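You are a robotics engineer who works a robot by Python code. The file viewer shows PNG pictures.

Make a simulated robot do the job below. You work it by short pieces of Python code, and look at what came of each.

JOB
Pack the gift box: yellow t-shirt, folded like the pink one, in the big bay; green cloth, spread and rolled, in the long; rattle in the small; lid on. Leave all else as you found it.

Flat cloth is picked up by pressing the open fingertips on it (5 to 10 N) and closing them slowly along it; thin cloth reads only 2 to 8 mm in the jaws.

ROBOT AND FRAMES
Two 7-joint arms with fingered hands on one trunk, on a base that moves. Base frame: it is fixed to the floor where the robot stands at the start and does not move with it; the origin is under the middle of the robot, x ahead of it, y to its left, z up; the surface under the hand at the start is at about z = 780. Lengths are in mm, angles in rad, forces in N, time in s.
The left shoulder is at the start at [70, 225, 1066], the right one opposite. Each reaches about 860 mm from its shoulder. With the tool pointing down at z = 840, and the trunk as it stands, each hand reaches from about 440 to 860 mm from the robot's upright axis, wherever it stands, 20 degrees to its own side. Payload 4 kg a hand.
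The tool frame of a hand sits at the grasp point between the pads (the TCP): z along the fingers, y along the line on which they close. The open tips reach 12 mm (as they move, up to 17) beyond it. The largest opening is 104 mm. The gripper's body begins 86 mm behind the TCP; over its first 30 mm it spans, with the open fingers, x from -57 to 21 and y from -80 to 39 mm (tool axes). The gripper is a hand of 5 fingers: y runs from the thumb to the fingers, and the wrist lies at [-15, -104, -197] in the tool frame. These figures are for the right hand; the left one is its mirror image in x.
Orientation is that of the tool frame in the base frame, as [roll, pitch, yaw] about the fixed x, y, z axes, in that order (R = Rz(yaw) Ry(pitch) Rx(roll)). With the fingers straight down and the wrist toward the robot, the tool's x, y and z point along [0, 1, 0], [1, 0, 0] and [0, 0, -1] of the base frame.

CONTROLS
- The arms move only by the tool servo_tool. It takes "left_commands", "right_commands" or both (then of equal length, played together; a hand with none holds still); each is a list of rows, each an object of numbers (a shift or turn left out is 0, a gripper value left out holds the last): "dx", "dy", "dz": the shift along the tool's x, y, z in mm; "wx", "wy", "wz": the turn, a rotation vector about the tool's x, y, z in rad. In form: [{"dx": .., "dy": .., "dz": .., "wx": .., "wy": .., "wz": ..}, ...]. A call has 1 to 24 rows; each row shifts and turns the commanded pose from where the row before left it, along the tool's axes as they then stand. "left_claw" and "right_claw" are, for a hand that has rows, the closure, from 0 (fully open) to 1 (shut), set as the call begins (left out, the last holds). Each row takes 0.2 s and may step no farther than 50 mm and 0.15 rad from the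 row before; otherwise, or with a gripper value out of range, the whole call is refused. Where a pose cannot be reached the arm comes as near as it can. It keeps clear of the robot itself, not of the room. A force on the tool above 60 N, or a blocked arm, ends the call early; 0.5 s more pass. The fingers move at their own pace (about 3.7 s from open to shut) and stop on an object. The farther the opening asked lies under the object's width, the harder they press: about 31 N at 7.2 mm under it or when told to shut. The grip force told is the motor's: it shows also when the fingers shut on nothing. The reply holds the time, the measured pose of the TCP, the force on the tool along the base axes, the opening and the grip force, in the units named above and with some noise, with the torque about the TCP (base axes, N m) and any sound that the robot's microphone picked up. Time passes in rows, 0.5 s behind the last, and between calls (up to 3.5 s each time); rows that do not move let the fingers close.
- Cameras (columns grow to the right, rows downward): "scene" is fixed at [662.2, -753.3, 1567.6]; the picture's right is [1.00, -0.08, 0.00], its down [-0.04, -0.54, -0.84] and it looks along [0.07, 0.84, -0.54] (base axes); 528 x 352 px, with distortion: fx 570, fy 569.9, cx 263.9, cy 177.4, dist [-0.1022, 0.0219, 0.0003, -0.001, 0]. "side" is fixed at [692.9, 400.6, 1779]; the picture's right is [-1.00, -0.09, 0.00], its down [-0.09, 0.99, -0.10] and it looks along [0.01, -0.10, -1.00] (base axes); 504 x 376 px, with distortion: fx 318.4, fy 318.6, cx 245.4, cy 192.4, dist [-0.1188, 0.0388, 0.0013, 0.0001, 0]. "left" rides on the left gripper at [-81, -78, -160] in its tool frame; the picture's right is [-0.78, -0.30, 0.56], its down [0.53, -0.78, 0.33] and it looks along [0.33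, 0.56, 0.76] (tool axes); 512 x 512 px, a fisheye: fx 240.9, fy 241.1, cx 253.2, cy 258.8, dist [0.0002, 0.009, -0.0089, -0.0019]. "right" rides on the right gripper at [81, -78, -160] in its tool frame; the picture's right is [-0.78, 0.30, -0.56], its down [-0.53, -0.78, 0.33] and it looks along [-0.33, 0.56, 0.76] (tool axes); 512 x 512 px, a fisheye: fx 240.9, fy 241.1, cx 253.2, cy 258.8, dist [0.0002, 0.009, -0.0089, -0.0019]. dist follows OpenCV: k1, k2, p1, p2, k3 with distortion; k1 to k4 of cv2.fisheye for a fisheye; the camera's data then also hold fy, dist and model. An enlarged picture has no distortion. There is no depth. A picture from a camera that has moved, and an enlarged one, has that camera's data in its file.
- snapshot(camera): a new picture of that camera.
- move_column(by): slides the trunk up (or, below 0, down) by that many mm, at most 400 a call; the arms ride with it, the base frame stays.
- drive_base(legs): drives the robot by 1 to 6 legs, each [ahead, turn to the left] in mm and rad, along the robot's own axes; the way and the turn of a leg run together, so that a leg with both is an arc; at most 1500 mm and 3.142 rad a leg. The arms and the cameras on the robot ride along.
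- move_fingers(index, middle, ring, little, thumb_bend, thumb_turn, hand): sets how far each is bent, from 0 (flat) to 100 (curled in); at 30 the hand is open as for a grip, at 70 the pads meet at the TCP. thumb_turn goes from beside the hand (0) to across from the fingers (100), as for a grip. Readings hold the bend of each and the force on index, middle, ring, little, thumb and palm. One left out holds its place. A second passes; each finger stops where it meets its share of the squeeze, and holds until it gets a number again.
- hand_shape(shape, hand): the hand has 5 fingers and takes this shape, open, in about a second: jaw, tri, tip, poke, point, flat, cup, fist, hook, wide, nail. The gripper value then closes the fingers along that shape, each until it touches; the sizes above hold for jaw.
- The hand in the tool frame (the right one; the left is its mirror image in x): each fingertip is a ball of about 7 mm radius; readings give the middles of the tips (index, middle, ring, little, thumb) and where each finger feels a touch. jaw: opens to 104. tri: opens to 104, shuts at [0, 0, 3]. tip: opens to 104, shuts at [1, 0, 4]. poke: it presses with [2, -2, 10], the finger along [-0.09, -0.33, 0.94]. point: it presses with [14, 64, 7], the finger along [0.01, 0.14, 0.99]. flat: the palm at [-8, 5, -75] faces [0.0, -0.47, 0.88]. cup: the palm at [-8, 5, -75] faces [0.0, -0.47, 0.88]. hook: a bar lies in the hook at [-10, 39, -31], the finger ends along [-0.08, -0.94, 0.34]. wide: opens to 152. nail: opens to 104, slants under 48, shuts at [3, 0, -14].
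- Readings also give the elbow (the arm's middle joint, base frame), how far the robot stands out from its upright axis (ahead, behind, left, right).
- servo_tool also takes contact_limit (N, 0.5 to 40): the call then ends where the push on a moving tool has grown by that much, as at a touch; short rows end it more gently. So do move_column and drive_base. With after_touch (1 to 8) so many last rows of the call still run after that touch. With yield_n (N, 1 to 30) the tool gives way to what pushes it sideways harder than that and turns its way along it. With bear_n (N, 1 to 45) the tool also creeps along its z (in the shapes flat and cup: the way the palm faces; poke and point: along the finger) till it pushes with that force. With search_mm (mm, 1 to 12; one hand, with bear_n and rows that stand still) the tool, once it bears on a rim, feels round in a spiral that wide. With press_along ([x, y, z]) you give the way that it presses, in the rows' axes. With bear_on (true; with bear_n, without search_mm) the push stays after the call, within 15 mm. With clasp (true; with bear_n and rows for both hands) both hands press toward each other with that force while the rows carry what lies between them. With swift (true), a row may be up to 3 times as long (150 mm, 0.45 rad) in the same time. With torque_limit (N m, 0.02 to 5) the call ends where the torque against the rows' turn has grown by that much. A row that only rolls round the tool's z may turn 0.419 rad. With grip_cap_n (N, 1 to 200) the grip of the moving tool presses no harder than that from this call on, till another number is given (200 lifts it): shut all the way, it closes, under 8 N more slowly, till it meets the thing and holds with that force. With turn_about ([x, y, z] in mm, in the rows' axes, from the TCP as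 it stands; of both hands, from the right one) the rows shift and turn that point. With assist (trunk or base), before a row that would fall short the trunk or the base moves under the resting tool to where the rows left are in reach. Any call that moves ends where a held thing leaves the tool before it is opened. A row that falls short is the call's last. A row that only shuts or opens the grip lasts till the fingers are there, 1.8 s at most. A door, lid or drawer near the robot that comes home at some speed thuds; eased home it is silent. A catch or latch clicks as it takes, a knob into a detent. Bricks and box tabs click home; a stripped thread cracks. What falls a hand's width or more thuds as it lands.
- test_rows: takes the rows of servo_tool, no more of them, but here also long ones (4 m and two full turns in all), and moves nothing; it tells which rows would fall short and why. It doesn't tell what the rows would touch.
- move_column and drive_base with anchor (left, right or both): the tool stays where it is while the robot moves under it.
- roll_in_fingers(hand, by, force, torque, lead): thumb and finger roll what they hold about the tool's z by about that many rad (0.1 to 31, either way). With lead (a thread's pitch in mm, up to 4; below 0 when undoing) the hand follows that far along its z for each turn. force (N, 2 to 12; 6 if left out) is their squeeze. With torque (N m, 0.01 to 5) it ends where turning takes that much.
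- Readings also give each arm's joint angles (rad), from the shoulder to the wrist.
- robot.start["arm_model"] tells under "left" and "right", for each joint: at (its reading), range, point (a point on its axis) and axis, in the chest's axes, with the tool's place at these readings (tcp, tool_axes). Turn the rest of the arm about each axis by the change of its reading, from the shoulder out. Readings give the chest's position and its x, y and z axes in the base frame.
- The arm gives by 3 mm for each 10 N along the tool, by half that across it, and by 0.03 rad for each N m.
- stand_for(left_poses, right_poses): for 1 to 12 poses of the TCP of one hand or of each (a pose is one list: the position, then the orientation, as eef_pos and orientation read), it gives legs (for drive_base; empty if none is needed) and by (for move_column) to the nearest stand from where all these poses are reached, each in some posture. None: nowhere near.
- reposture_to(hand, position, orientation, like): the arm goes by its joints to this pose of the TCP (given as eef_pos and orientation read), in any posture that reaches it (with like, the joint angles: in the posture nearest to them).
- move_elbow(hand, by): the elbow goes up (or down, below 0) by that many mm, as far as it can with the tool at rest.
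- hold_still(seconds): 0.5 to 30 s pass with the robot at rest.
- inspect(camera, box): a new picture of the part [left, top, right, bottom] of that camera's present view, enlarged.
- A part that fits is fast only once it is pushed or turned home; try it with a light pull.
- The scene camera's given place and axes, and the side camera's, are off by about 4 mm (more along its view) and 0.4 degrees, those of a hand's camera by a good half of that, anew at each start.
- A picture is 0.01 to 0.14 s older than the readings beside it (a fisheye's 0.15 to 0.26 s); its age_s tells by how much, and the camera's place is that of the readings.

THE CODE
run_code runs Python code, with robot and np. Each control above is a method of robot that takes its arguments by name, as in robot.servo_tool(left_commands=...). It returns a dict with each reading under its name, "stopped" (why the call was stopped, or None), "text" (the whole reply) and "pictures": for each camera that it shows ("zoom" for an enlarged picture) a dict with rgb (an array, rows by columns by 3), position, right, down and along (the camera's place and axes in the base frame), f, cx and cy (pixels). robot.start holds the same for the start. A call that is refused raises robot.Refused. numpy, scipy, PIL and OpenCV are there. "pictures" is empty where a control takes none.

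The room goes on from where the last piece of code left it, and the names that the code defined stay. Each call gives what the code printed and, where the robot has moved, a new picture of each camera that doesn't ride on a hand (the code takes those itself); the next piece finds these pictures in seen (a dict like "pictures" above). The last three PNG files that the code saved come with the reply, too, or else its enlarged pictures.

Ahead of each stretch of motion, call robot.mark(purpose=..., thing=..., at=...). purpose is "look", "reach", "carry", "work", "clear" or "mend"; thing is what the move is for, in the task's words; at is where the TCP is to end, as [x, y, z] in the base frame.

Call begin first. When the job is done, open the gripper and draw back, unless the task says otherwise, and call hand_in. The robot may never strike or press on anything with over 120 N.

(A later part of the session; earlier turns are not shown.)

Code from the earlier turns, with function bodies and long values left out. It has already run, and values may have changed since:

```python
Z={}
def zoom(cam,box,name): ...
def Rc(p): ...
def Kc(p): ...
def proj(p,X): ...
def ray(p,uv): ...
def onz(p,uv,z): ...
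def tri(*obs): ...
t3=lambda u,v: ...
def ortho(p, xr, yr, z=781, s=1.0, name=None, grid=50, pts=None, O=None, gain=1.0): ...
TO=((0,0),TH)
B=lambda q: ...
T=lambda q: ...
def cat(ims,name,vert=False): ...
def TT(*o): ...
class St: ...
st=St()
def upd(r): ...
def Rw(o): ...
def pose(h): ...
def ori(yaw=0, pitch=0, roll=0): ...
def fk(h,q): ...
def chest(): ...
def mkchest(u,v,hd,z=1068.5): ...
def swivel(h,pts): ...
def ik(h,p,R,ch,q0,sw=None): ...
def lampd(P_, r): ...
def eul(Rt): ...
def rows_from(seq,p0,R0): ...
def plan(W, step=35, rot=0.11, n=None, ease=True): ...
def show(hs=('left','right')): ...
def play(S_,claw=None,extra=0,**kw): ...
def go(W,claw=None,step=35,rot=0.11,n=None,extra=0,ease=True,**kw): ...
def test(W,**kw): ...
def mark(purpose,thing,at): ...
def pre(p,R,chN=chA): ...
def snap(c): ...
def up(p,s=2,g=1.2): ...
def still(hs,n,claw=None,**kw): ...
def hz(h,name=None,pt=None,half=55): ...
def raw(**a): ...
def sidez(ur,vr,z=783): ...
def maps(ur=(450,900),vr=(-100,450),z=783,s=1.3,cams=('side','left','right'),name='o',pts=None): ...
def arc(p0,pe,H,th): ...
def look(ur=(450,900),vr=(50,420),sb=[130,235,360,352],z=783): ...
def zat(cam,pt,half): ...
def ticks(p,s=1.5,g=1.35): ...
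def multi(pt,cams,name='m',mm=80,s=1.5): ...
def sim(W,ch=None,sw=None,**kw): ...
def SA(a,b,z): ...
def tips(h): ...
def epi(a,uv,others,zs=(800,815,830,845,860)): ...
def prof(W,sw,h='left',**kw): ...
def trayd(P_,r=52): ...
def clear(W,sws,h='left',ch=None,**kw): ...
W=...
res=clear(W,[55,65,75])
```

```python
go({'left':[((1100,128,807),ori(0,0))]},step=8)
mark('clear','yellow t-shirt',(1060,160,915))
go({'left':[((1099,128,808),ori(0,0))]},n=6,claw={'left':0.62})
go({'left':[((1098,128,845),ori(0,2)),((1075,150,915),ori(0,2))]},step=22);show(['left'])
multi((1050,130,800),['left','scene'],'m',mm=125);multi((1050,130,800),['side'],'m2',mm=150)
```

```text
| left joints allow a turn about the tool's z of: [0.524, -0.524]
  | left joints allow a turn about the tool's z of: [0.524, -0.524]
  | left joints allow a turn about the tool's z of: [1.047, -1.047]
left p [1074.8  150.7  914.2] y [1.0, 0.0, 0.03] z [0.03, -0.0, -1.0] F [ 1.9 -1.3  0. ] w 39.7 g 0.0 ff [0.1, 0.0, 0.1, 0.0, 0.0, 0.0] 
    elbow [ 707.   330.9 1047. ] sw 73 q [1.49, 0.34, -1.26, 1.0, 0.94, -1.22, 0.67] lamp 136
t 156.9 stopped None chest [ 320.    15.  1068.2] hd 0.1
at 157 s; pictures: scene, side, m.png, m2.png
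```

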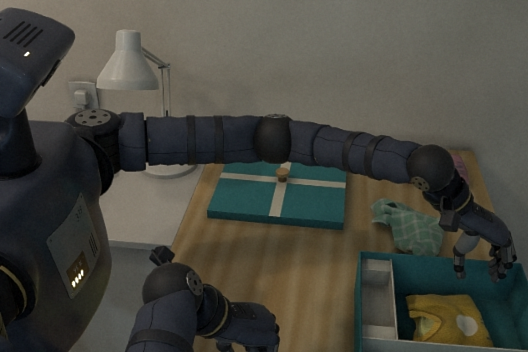

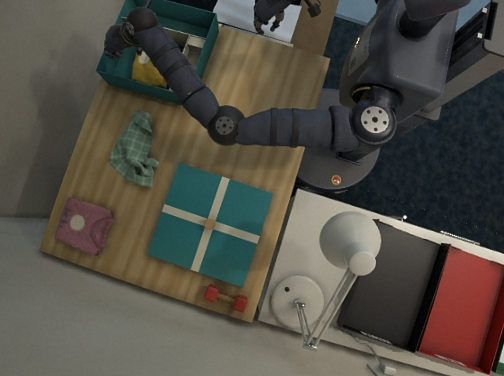

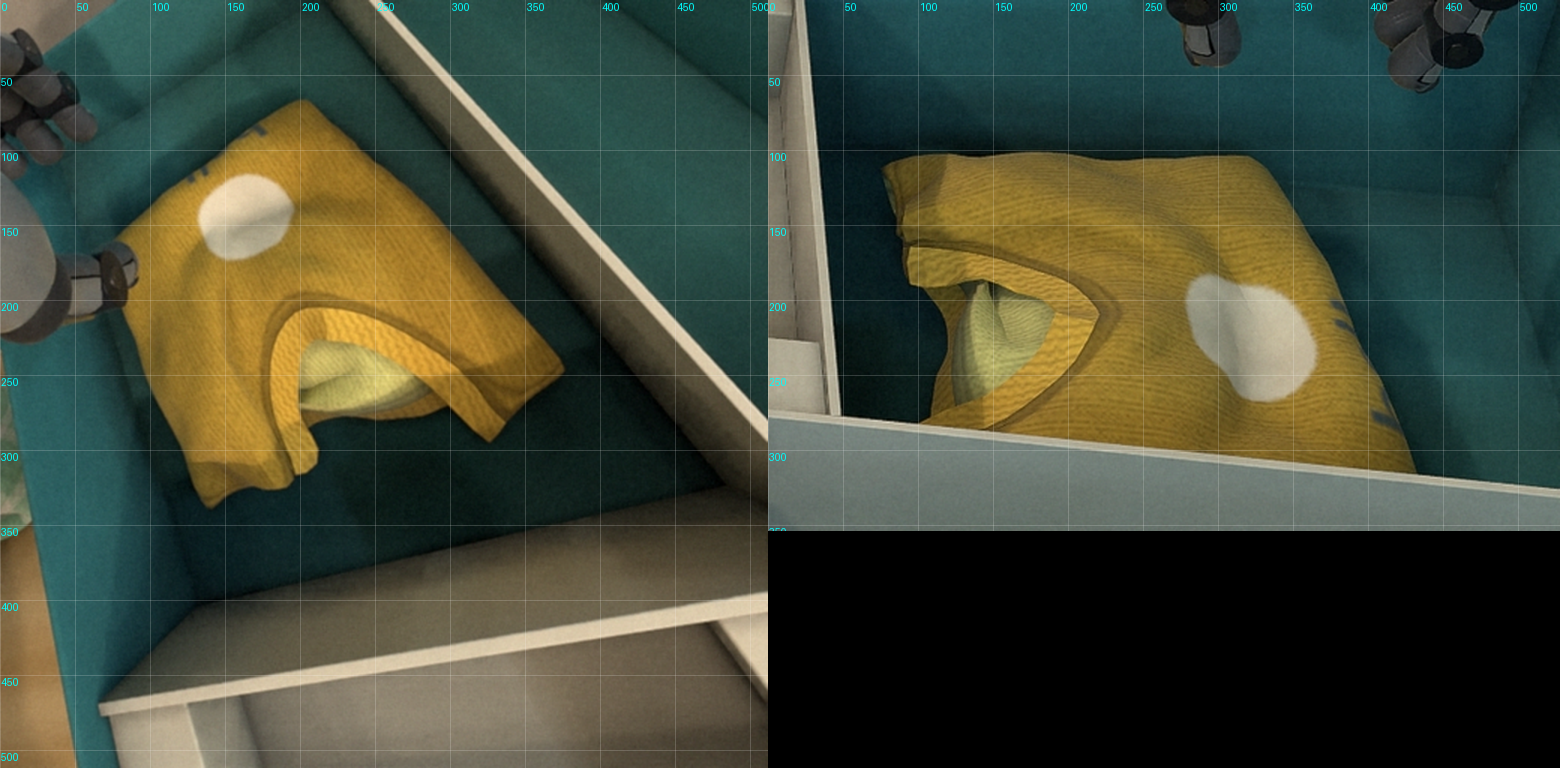

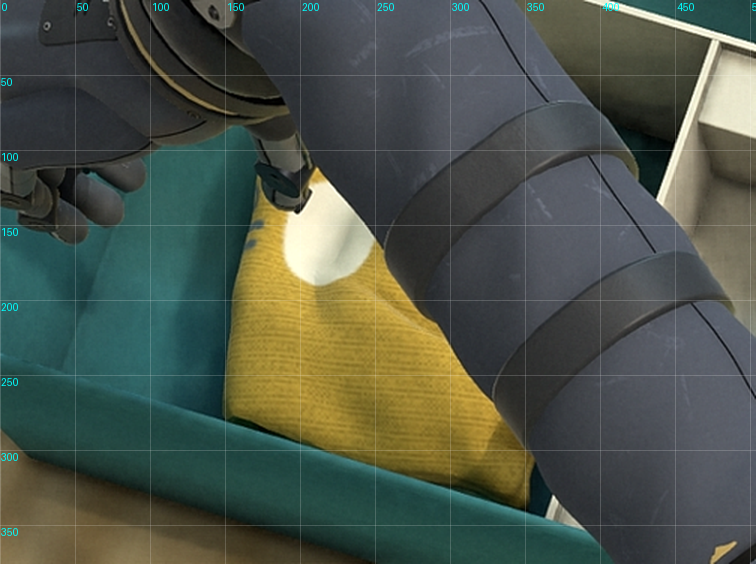

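```python
l_,c_,s_=Z['left'],Z['scene'],Z['side']
print('print',TT((l_,(163,145)),(c_,(322,226)),(s_,(222,152))))
print('neck',TT((l_,(207,205)),(c_,(220,210))))
print('L tip',TT((l_,(196,316)),(c_,(90,166))))
print('L shoulder',TT((l_,(140,337)),(c_,(77,110)),(s_,(352,339))))
print('L foldcorner',TT((l_,(78,162)),(c_,(324,106)),(s_,(150,277))))
print('back collar',TT((l_,(245,279)),(c_,(119,228))))
for z in (795,815):
    print(z,[T(onz(l_,uv,z)).round(0).tolist() for uv in [(203,66),(376,247),(326,294)]])
ortho(l_,(920,1180),(10,250),z=810,s=3.2,O=TO,name='o',gain=1.5,grid=25)
z=zat('left',(985,130,800),42);up(z,2,1.8).save('z.png')
```

```text
print (array([1069.,  123.,  819.]), array([2.5, 3.4, 1.8]))
neck (array([1020.,  110.,  840.]), array([1.6, 1.6]))
L tip (array([971., 150., 820.]), array([0.4, 0.4]))
L shoulder (array([969., 201., 801.]), array([3.5, 4.6, 2.9]))
L foldcorner (array([1088.,  202.,  812.]), array([8.4, 6.6, 3.9]))
back collar (array([981., 115., 818.]), array([1., 1.]))
795 [[1115.0, 69.0, 795.0], [974.0, 49.0, 795.0], [961.0, 84.0, 795.0]]
815 [[1106.0, 69.0, 815.0], [975.0, 50.0, 815.0], [964.0, 83.0, 815.0]]
at 157 s; pictures: o.png, z.png
```

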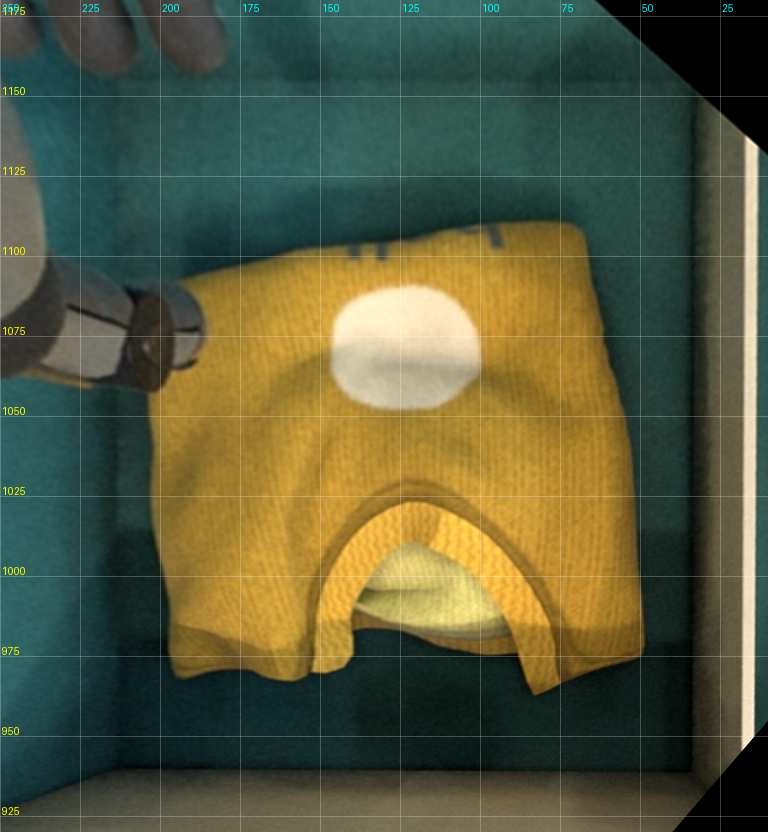

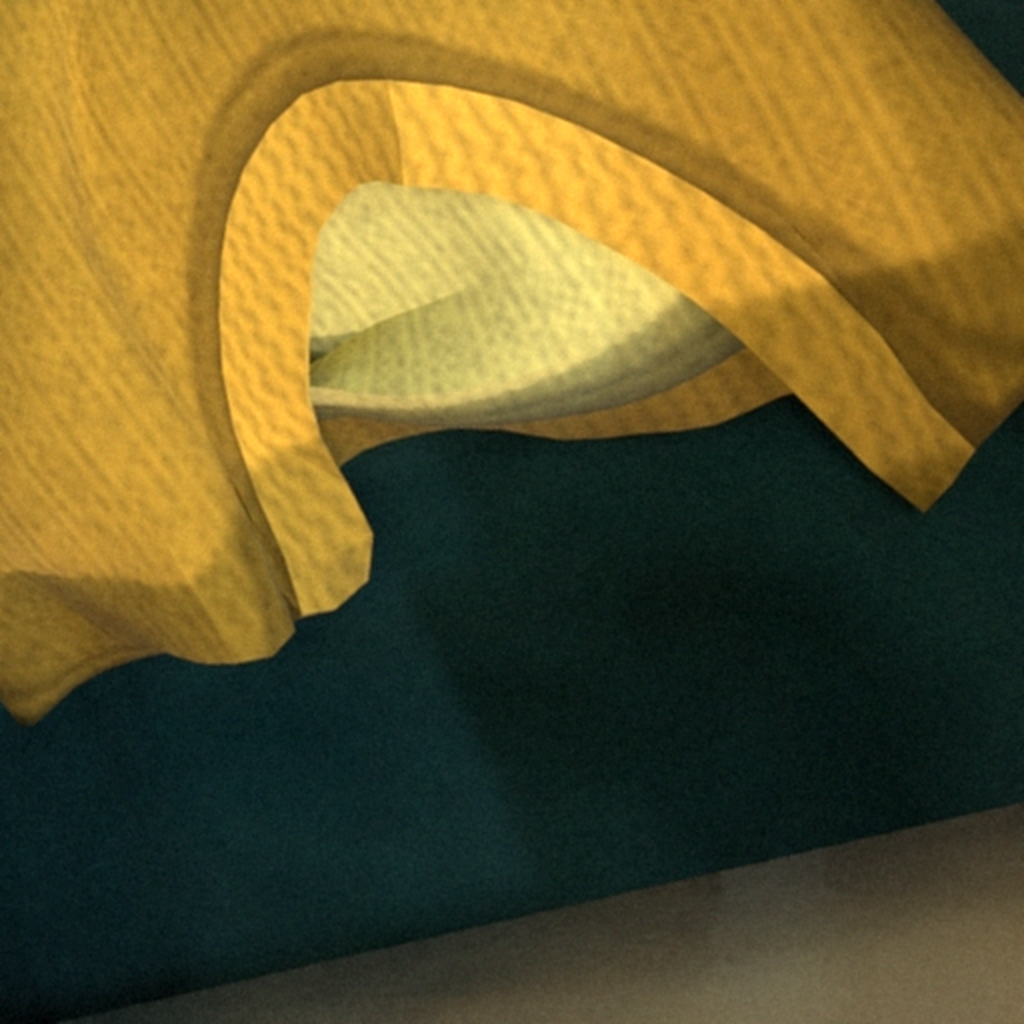

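```python
mark('mend','yellow t-shirt',(1087,130,800))
go({'left':[((1084,134,870),ori(4,-2)),((1087,130,835),ori(6,-5)),((1087,130,804),ori(6,-5))]},claw={'left':0.55},step=20)
still(['left'],4,bear_n=4);show(['left'])
a=ticks(zat('left',(1060,130,800),80))
raw(left_commands=[{'dy':-1.6}]*7+[{'dy':0.}]*5,left_claw=1,bear_n=4,grip_cap_n=18);show(['left']);print(st.r['left_fingertips'])
cat([a,ticks(zat('left',(1060,130,800),80))],'m0')
go({'left':[((1066,130,830),ori(4,-6)),((1040,129,885),ori(2,-6)),((1005,128,950),ori(0,-6))]},step=18);show(['left'])
multi((1000,130,860),['left','scene'],'m',mm=150);multi((1000,130,850),['side'],'m2',mm=150)
```

```text
| left joints allow a turn about the tool's z of: [0.698, -0.349]
left p [1087.1  129.6  807.5] y [0.99, 0.1, -0.09] z [-0.08, -0.01, -1.0] F [-0.5  1.3  4.2] w 47.2 g 0.0 ff [0.0, 0.0, 0.1, 0.1, 0.0, 0.0] 
    elbow [ 715.3  262.1 1014. ] sw 74 q [1.4, 0.13, -1.3, 0.63, 0.94, -1.11, 0.66] lamp 141
t 159.8 stopped None chest [ 319.5   14.8 1068.9] hd 0.1
left p [1076.8  128.1  808.5] y [0.99, 0.1, -0.08] z [-0.08, -0.01, -1.0] F [0.9 0.5 3.7] w 0.0 g 18.0 ff [0.0, 0.0, 0.0, 0.0, 0.1, 0.0] 
    elbow [ 712.6  280.  1010. ] sw 74 q [1.38, 0.18, -1.31, 0.75, 0.92, -1.15, 0.72] lamp 141
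t 162.7 stopped None chest [ 319.6   14.7 1068.9] hd 0.1
[[-6.2, 4.8, 4.7], [11.4, 1.8, 4.8], [28.2, 0.7, -0.5], [43.5, 2.1, -12.1], [0.6, -12.4, 3.9]]
  | left joints allow a turn about the tool's z of: [1.396, -1.222]
left p [1005.   128.   948.9] y [0.99, 0.01, -0.11] z [-0.11, 0.0, -0.99] F [-0.2 -0.2 -0.4] w 0.0 g 18.1 ff [0.1, 0.1, 0.0, 0.0, 0.0, 0.0] 
    elbow [ 703.3  343.4 1065. ] sw 74 q [1.55, 0.37, -1.23, 1.21, 1.04, -1.49, 0.77] lamp 135
t 165.7 stopped None chest [ 319.9   14.9 1067.8] hd 0.1
at 166 s; pictures: scene, side, m0.png, m.png, m2.png
```

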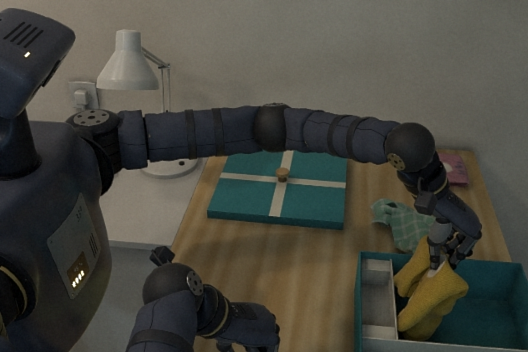

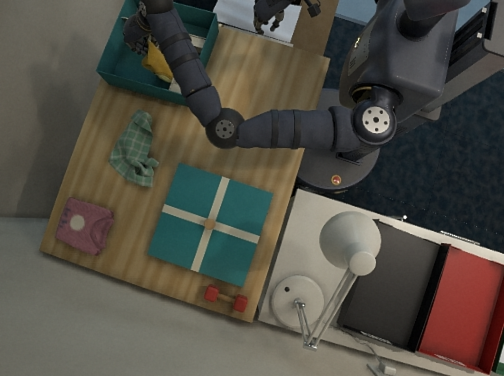

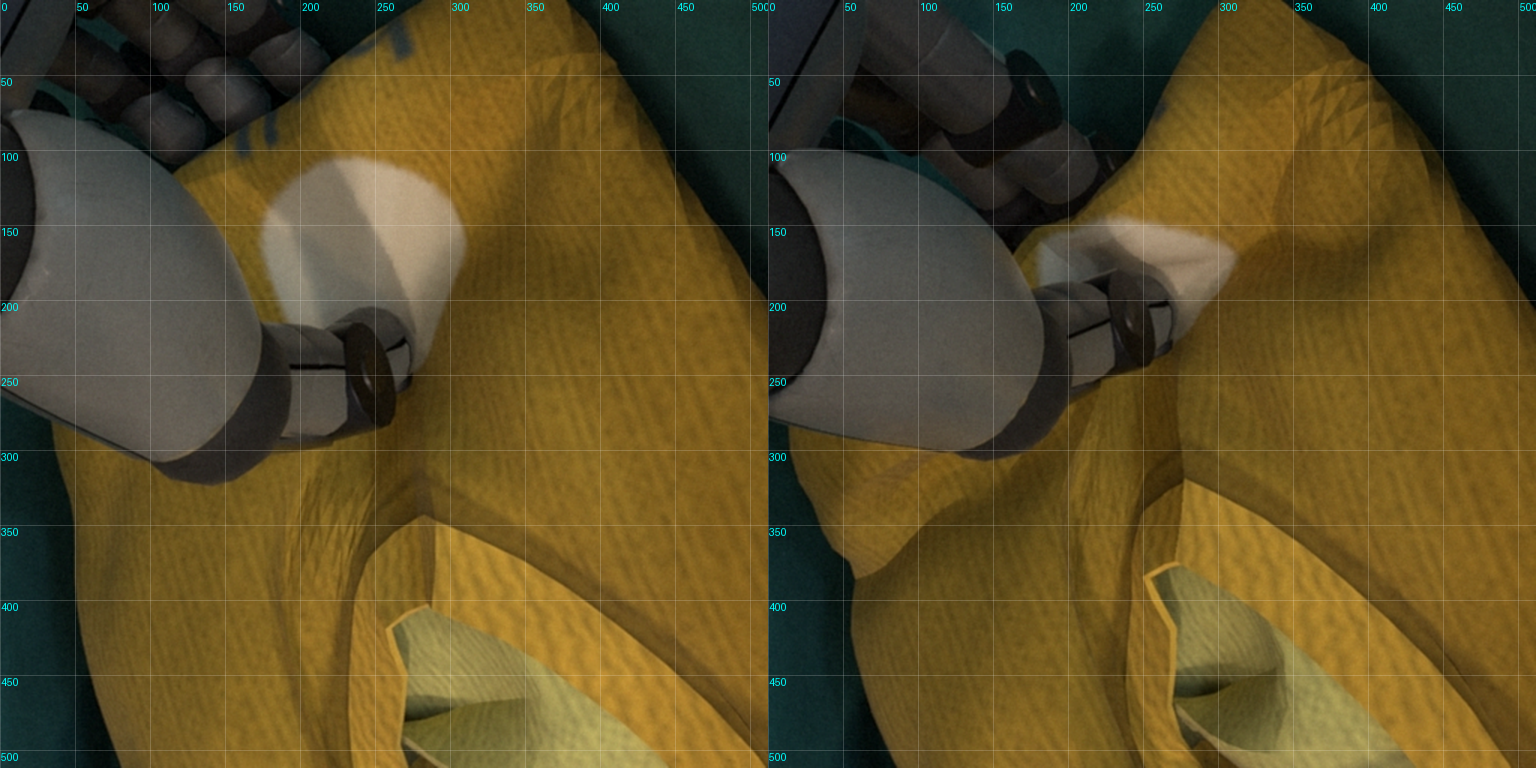

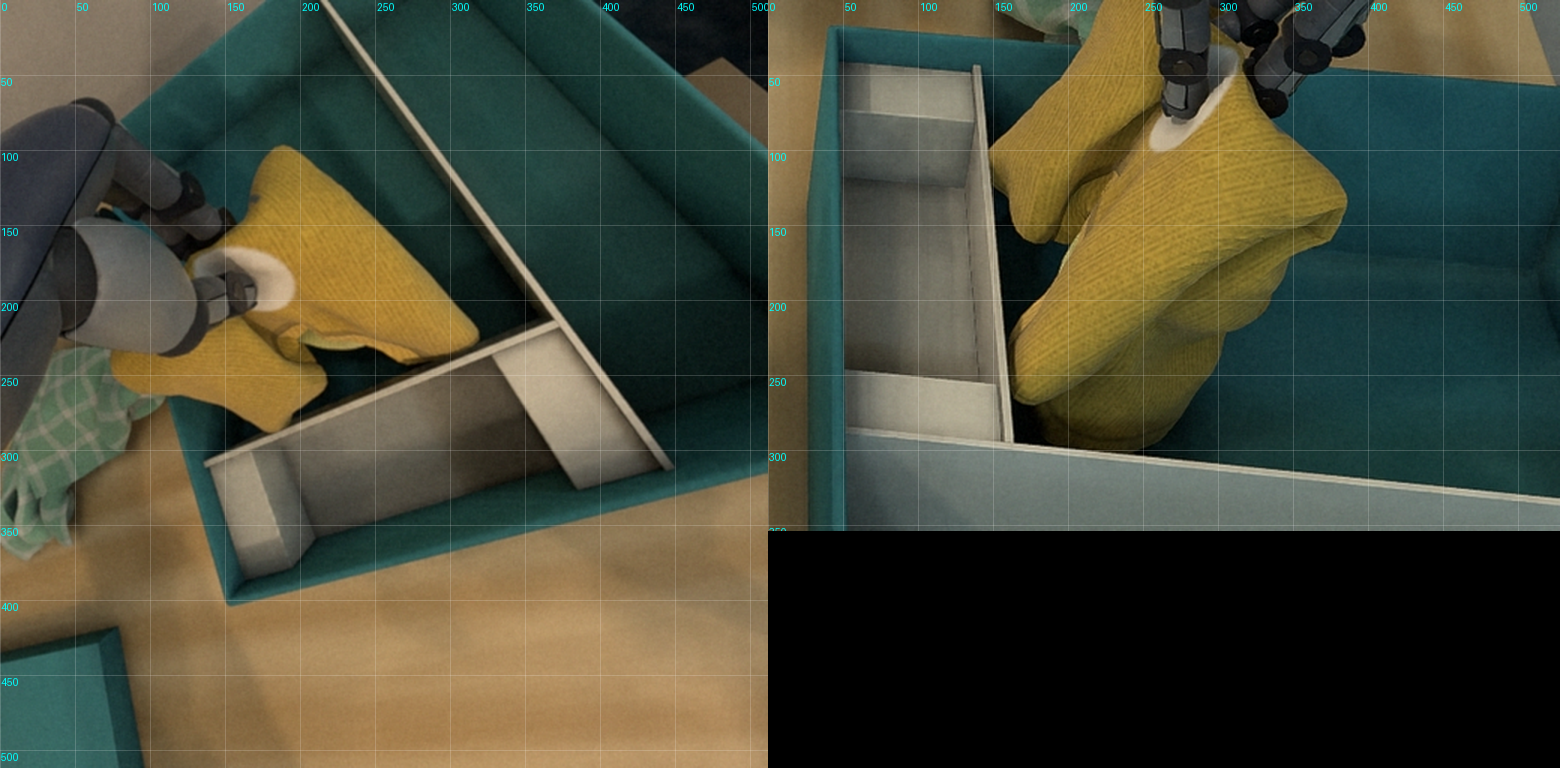

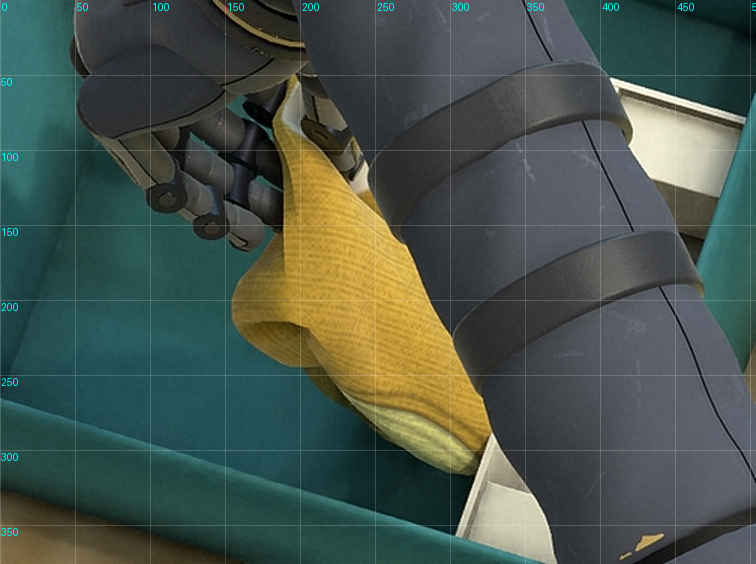

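```python
go({'left':[((1015,128,990),ori(0,-5)),((1020,128,1045),ori(0,0))]},step=20);show(['left'])
multi((1000,130,950),['right','scene'],'m',mm=130);multi((1000,130,950),['side','left'],'m2',mm=130)
```

```text
| left joints allow a turn about the tool's z of: [1.222, -1.222]
left p [1020.2  128.2 1044.6] y [1.0, -0.0, -0.01] z [-0.01, 0.0, -1.0] F [-0.2  1.2  0.1] w 0.0 g 17.7 ff [0.1, 0.1, 0.0, 0.0, 0.0, 0.0] 
    elbow [ 705.2  329.5 1109. ] sw 71 q [1.69, 0.33, -1.17, 1.12, 1.03, -1.53, 0.7] lamp 137
t 168.1 stopped None chest [ 320.    14.9 1067.8] hd 0.1
at 169 s; pictures: scene, side, m.png, m2.png
```

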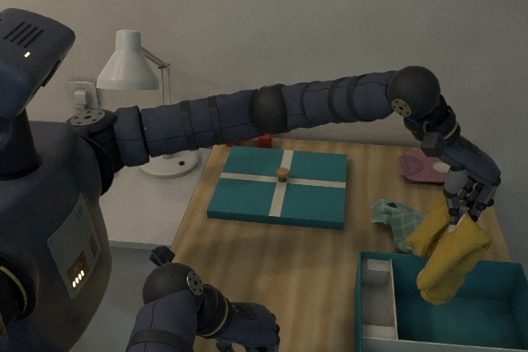

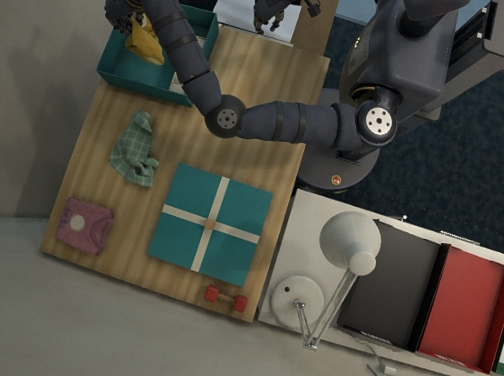

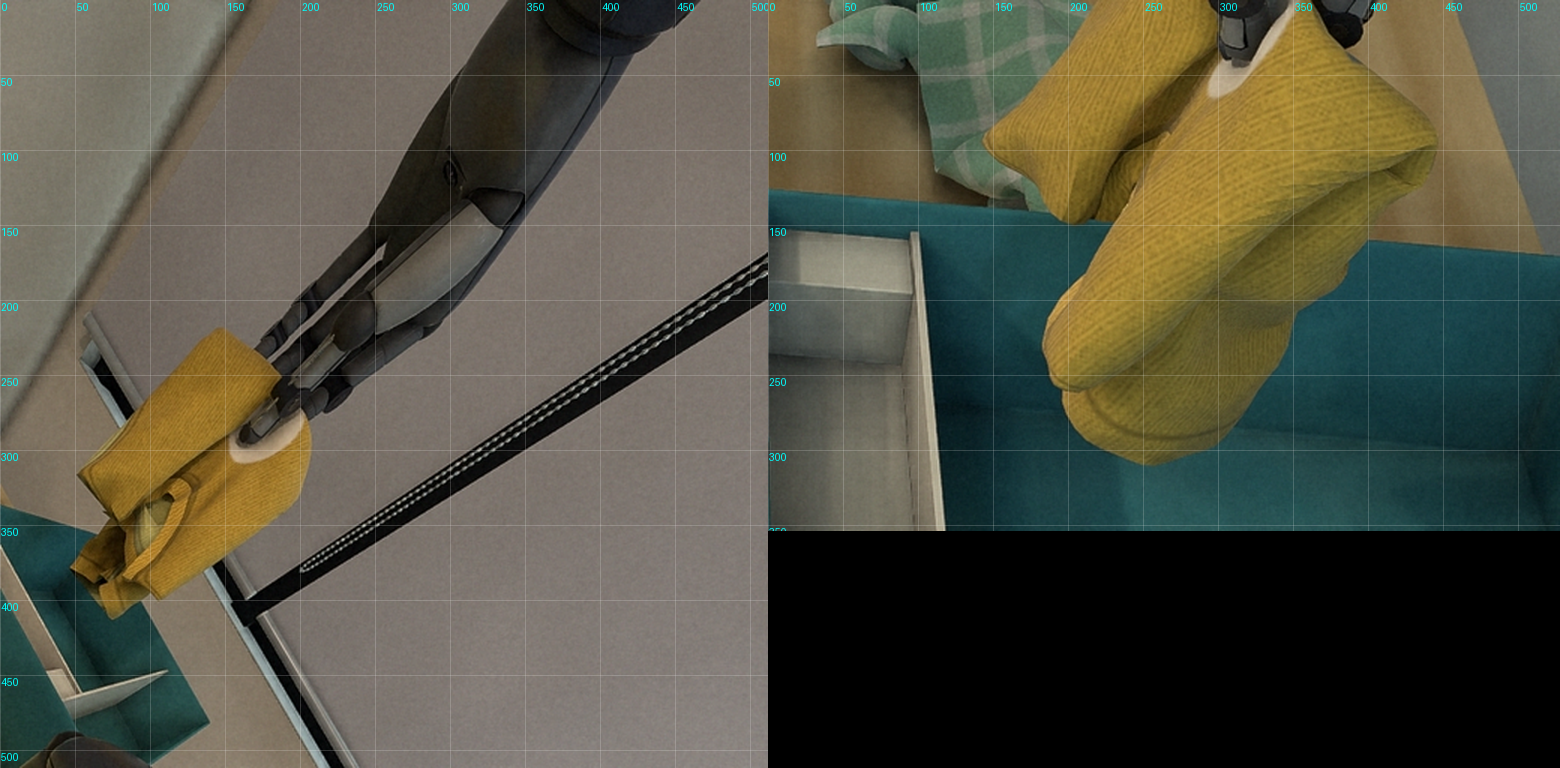

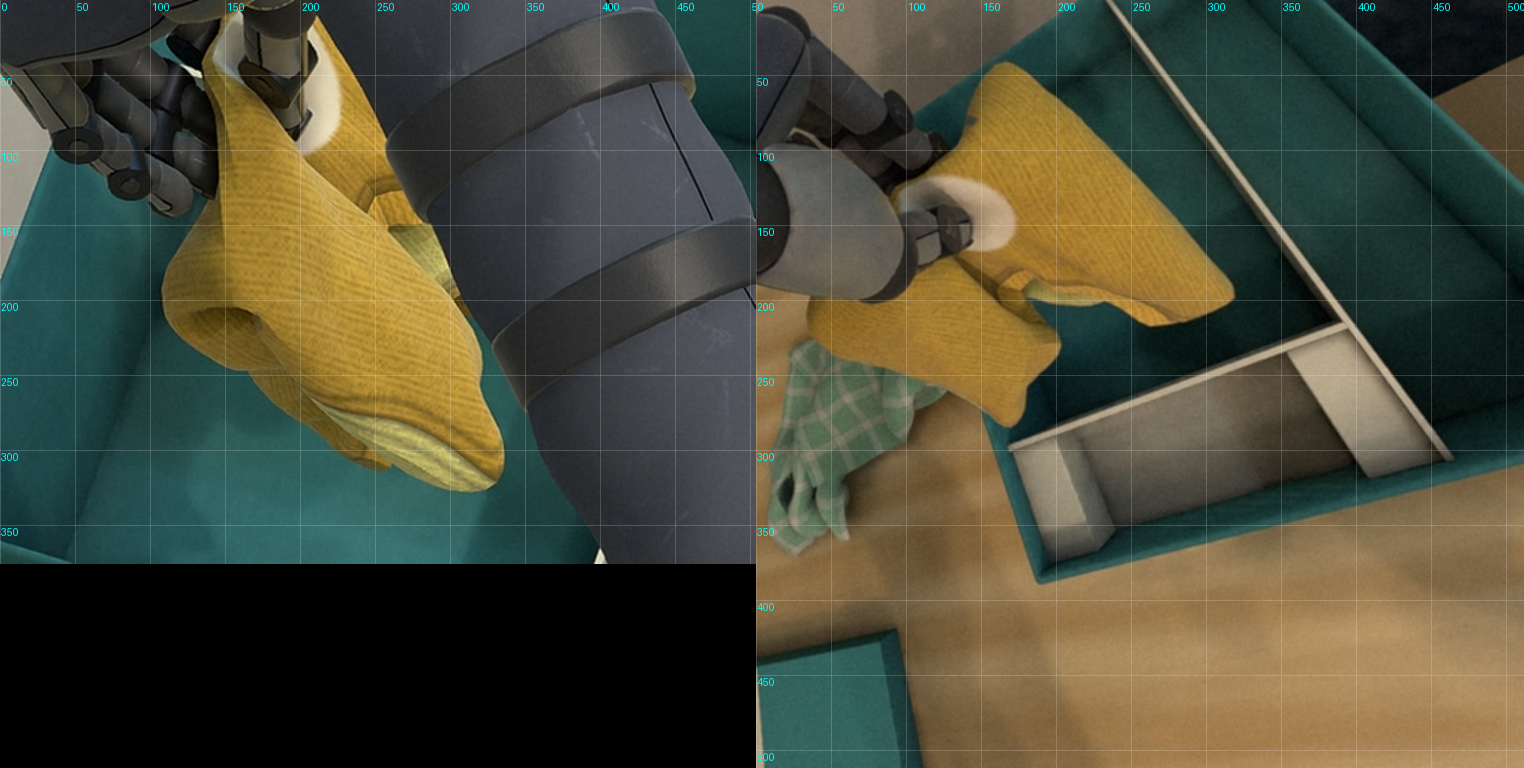

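```python
z=zat('right',(985,135,950),42);up(z,2.2,1.8).rotate(0).save('z.png')
z2=zat('scene',(990,110,930),42);up(z2,2.2,1.6).save('z2.png')
```

```text
at 169 s; pictures: z.png, z2.png
```

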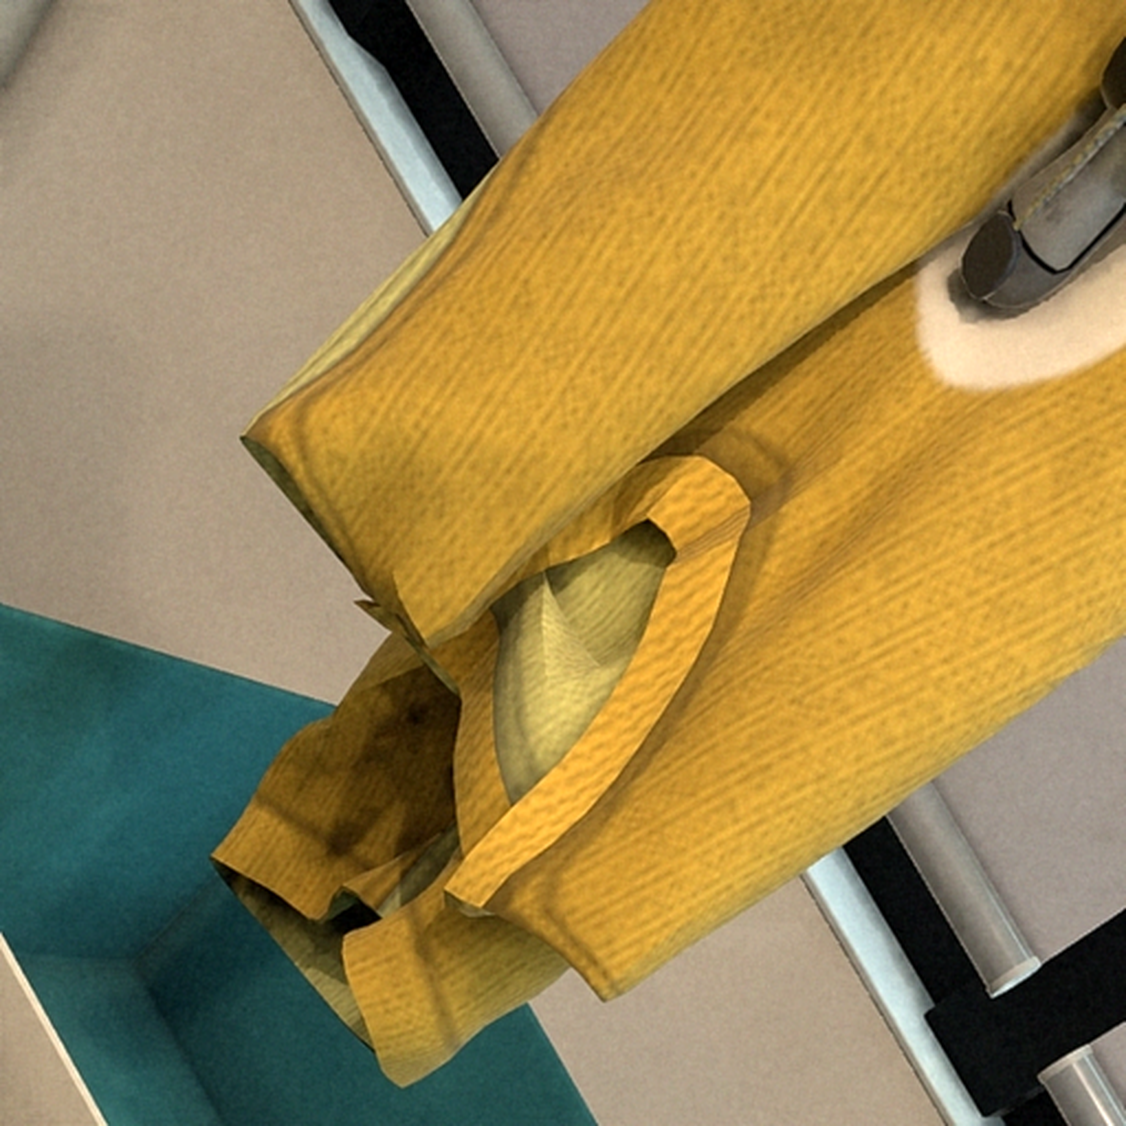

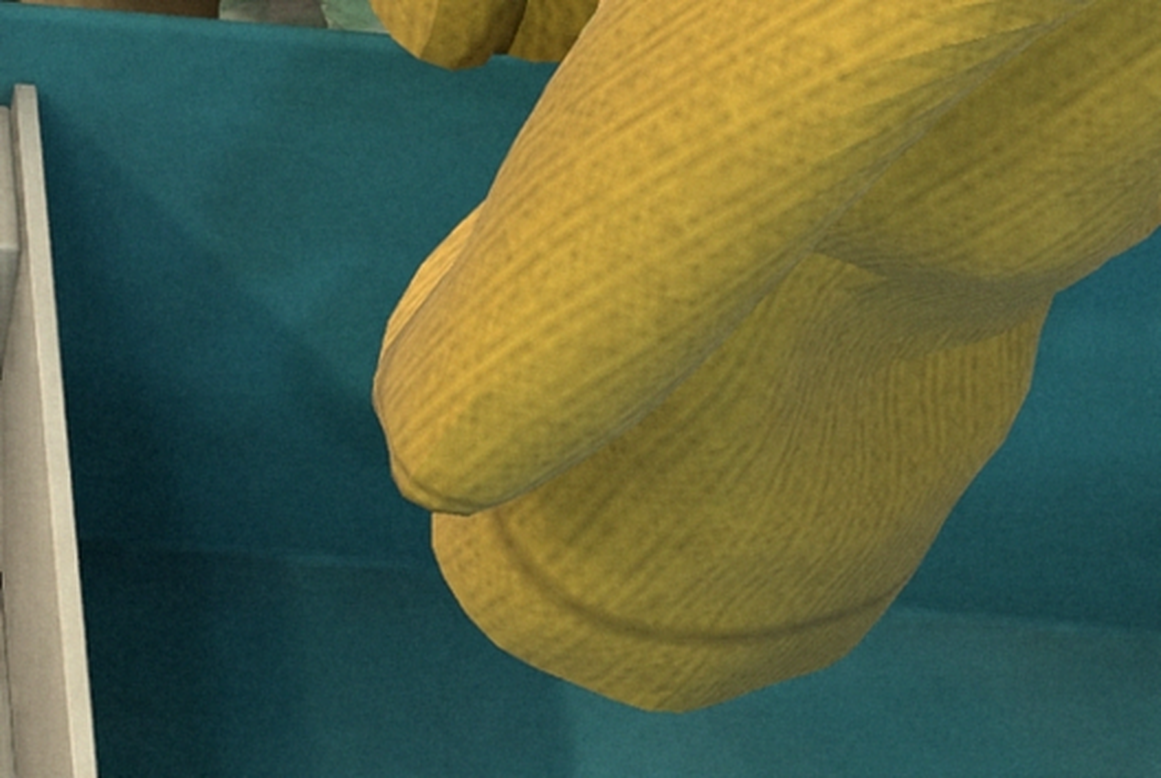

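```python
r_,c_=Z['right'],Z['scene']
print(TT((r_,(403/2.2,1087/2.2)),(c_,(680/2.2,712/2.2))),TT((r_,(403/2.2,1087/2.2)),(c_,(830/2.2,665/2.2))),TT((r_,(345/2.2,935/2.2)),(c_,(435/2.2,530/2.2))))
print('R shoulder',TT((r_,(607/2.2,1000/2.2)),(c_,(470/2.2,515/2.2))))
for u in (965,985,1005):
    d=ray(r_,(213/2.2,860/2.2));o=T(r_['position']);dd=T(d);print(u,o+dd*(u-o[0])/dd[0])
```

```text
(array([1004.,   89.,  898.]), array([1., 1.])) (array([1023.,   97.,  895.]), array([5.1, 5.1])) (array([975., 111., 910.]), array([3.5, 3.5]))
R shoulder (array([969.,  66., 948.]), array([0.5, 0.5]))
965 [965.  141.7 900.7]
985 [985.  150.7 893. ]
1005 [1005.   159.8  885.4]
at 169 s; pictures: none, as the robot has not moved
```

```python
mark('carry','yellow t-shirt',(1120,132,810))
W={'left':[((1022,132,985),ori(0,-4)),((1014,133,950),ori(0,-10)),((1000,133,938),ori(0,-12)),((1012,133,928),ori(0,-12)),((1050,133,912),ori(0,-11)),((1086,133,880),ori(0,-6)),((1110,133,845),ori(0,2)),((1120,133,816),ori(0,8))]}
test(W)
go(W,step=14);show(['left'])
multi((1040,130,810),['left','scene'],'m',mm=135);multi((1040,130,820),['side'],'m2',mm=150)
```

```text
10 rows: every row is in reach
left fingertips at the last pose, as now bent (base frame): [[1130.0, -109.0, 812.0], [1131.0, -92.0, 812.0], [1129.0, -74.0, 816.0], [1133.0, -60.0, 828.0], [1114.0, -101.0, 811.0]]
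  | left joints allow a turn about the tool's z of: [0.524, -0.698]
left p [1120.9  132.   816.5] y [0.99, -0.0, 0.14] z [0.14, -0.01, -0.99] F [-1.3  0.5  0.7] w 0.0 g 17.6 ff [0.0, 0.1, 0.0, 0.1, 0.1, 0.0] 
    elbow [ 711.3  285.8 1003. ] sw 75 q [1.36, 0.2, -1.32, 0.74, 0.82, -0.9, 0.69] lamp 140
t 175.3 stopped None chest [ 320.    15.1 1069.3] hd 0.1
at 177 s; pictures: scene, side, m.png, m2.png
```

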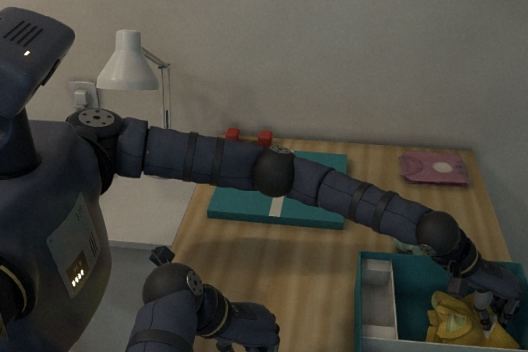

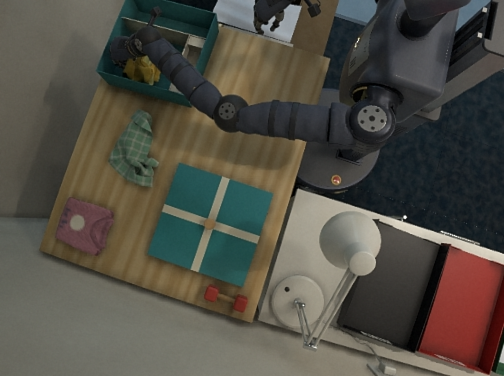

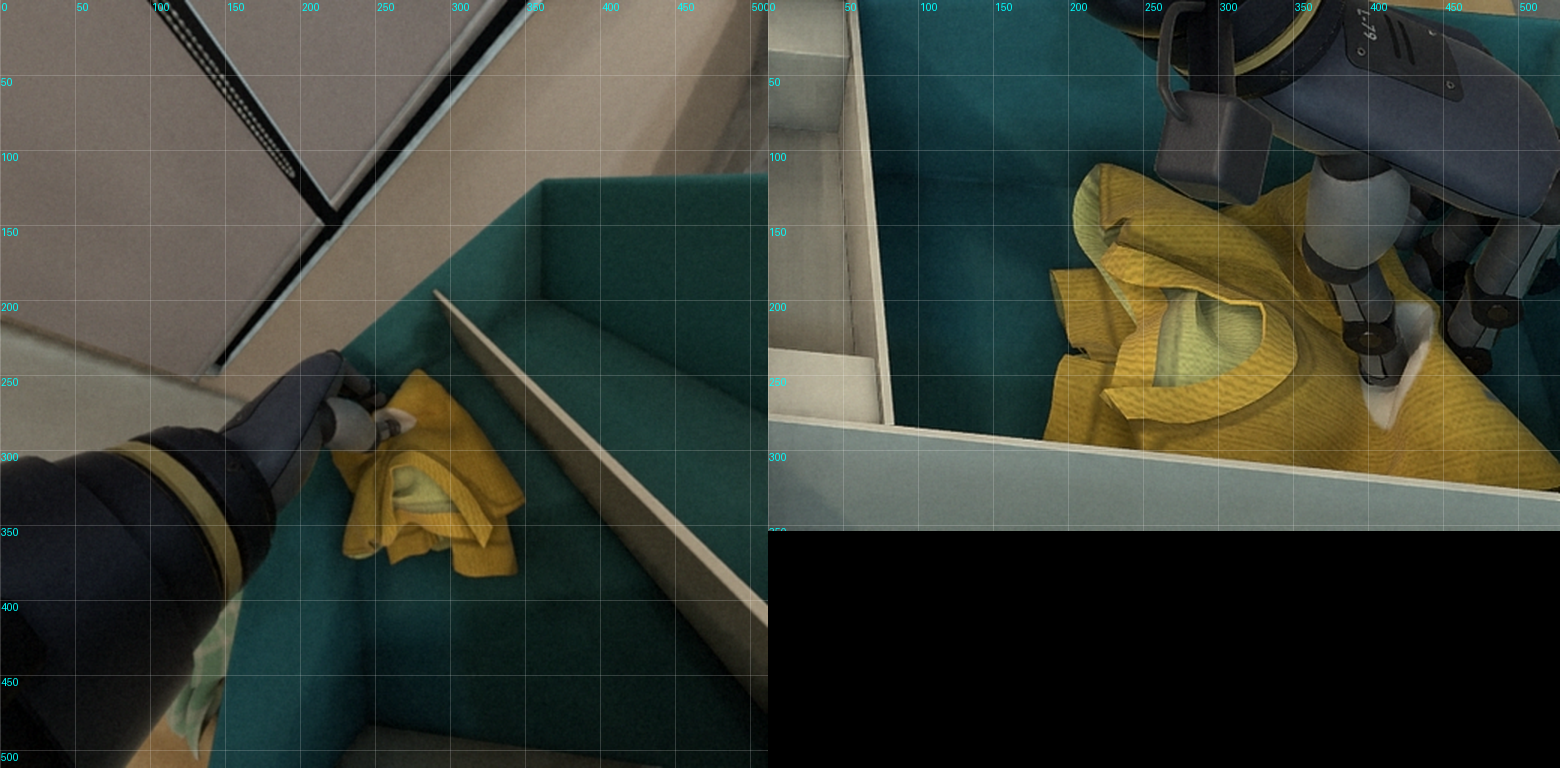

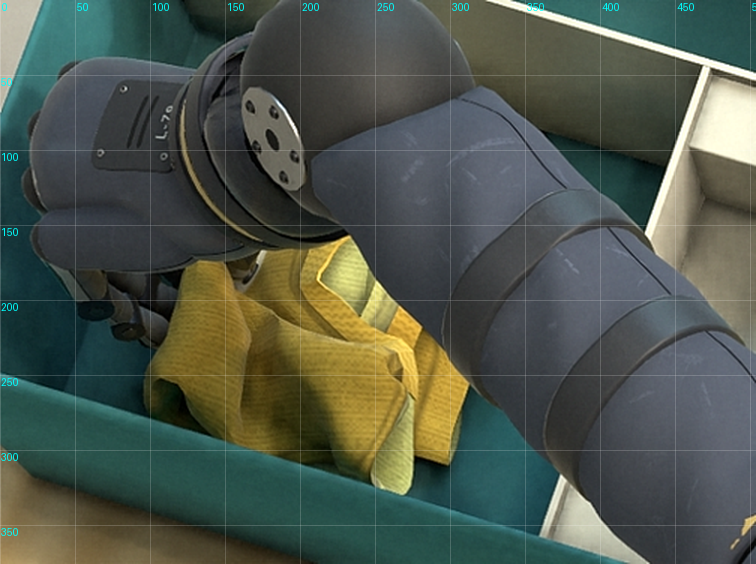

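```python
go({'left':[((1108,131,809),ori(0,4)),((1094,130,807),ori(0,0))]},step=7)
mark('clear','yellow t-shirt',(1080,150,915))
go({'left':[((1098,130,810),ori(0,0))]},n=5,claw={'left':0.68})
go({'left':[((1106,130,840),ori(0,4)),((1085,155,915),ori(0,4))]},step=20);show(['left'])
multi((1050,130,800),['left','scene'],'m',mm=125);multi((1050,130,800),['side'],'m2',mm=150)
ortho(Z['left'],(920,1180),(10,250),z=810,s=3.2,O=TO,name='o',gain=1.5,grid=25)
```

```text
| left joints allow a turn about the tool's z of: [0.698, -0.698]
  | left joints allow a turn about the tool's z of: [0.524, -0.524]
  | left joints allow a turn about the tool's z of: [0.873, -1.047]
left p [1084.7  155.   914.9] y [1.0, 0.0, 0.07] z [0.07, -0.0, -1.0] F [ 1.1 -0.7 -1.1] w 35.0 g 0.1 ff [0.1, 0.0, 0.0, 0.0, 0.0, 0.1] 
    elbow [ 707.   330.9 1047. ] sw 74 q [1.49, 0.34, -1.26, 0.99, 0.93, -1.18, 0.66] lamp 136
t 186.9 stopped None chest [ 319.9   14.9 1069.7] hd 0.1
at 187 s; pictures: scene, side, m.png, m2.png, o.png
```

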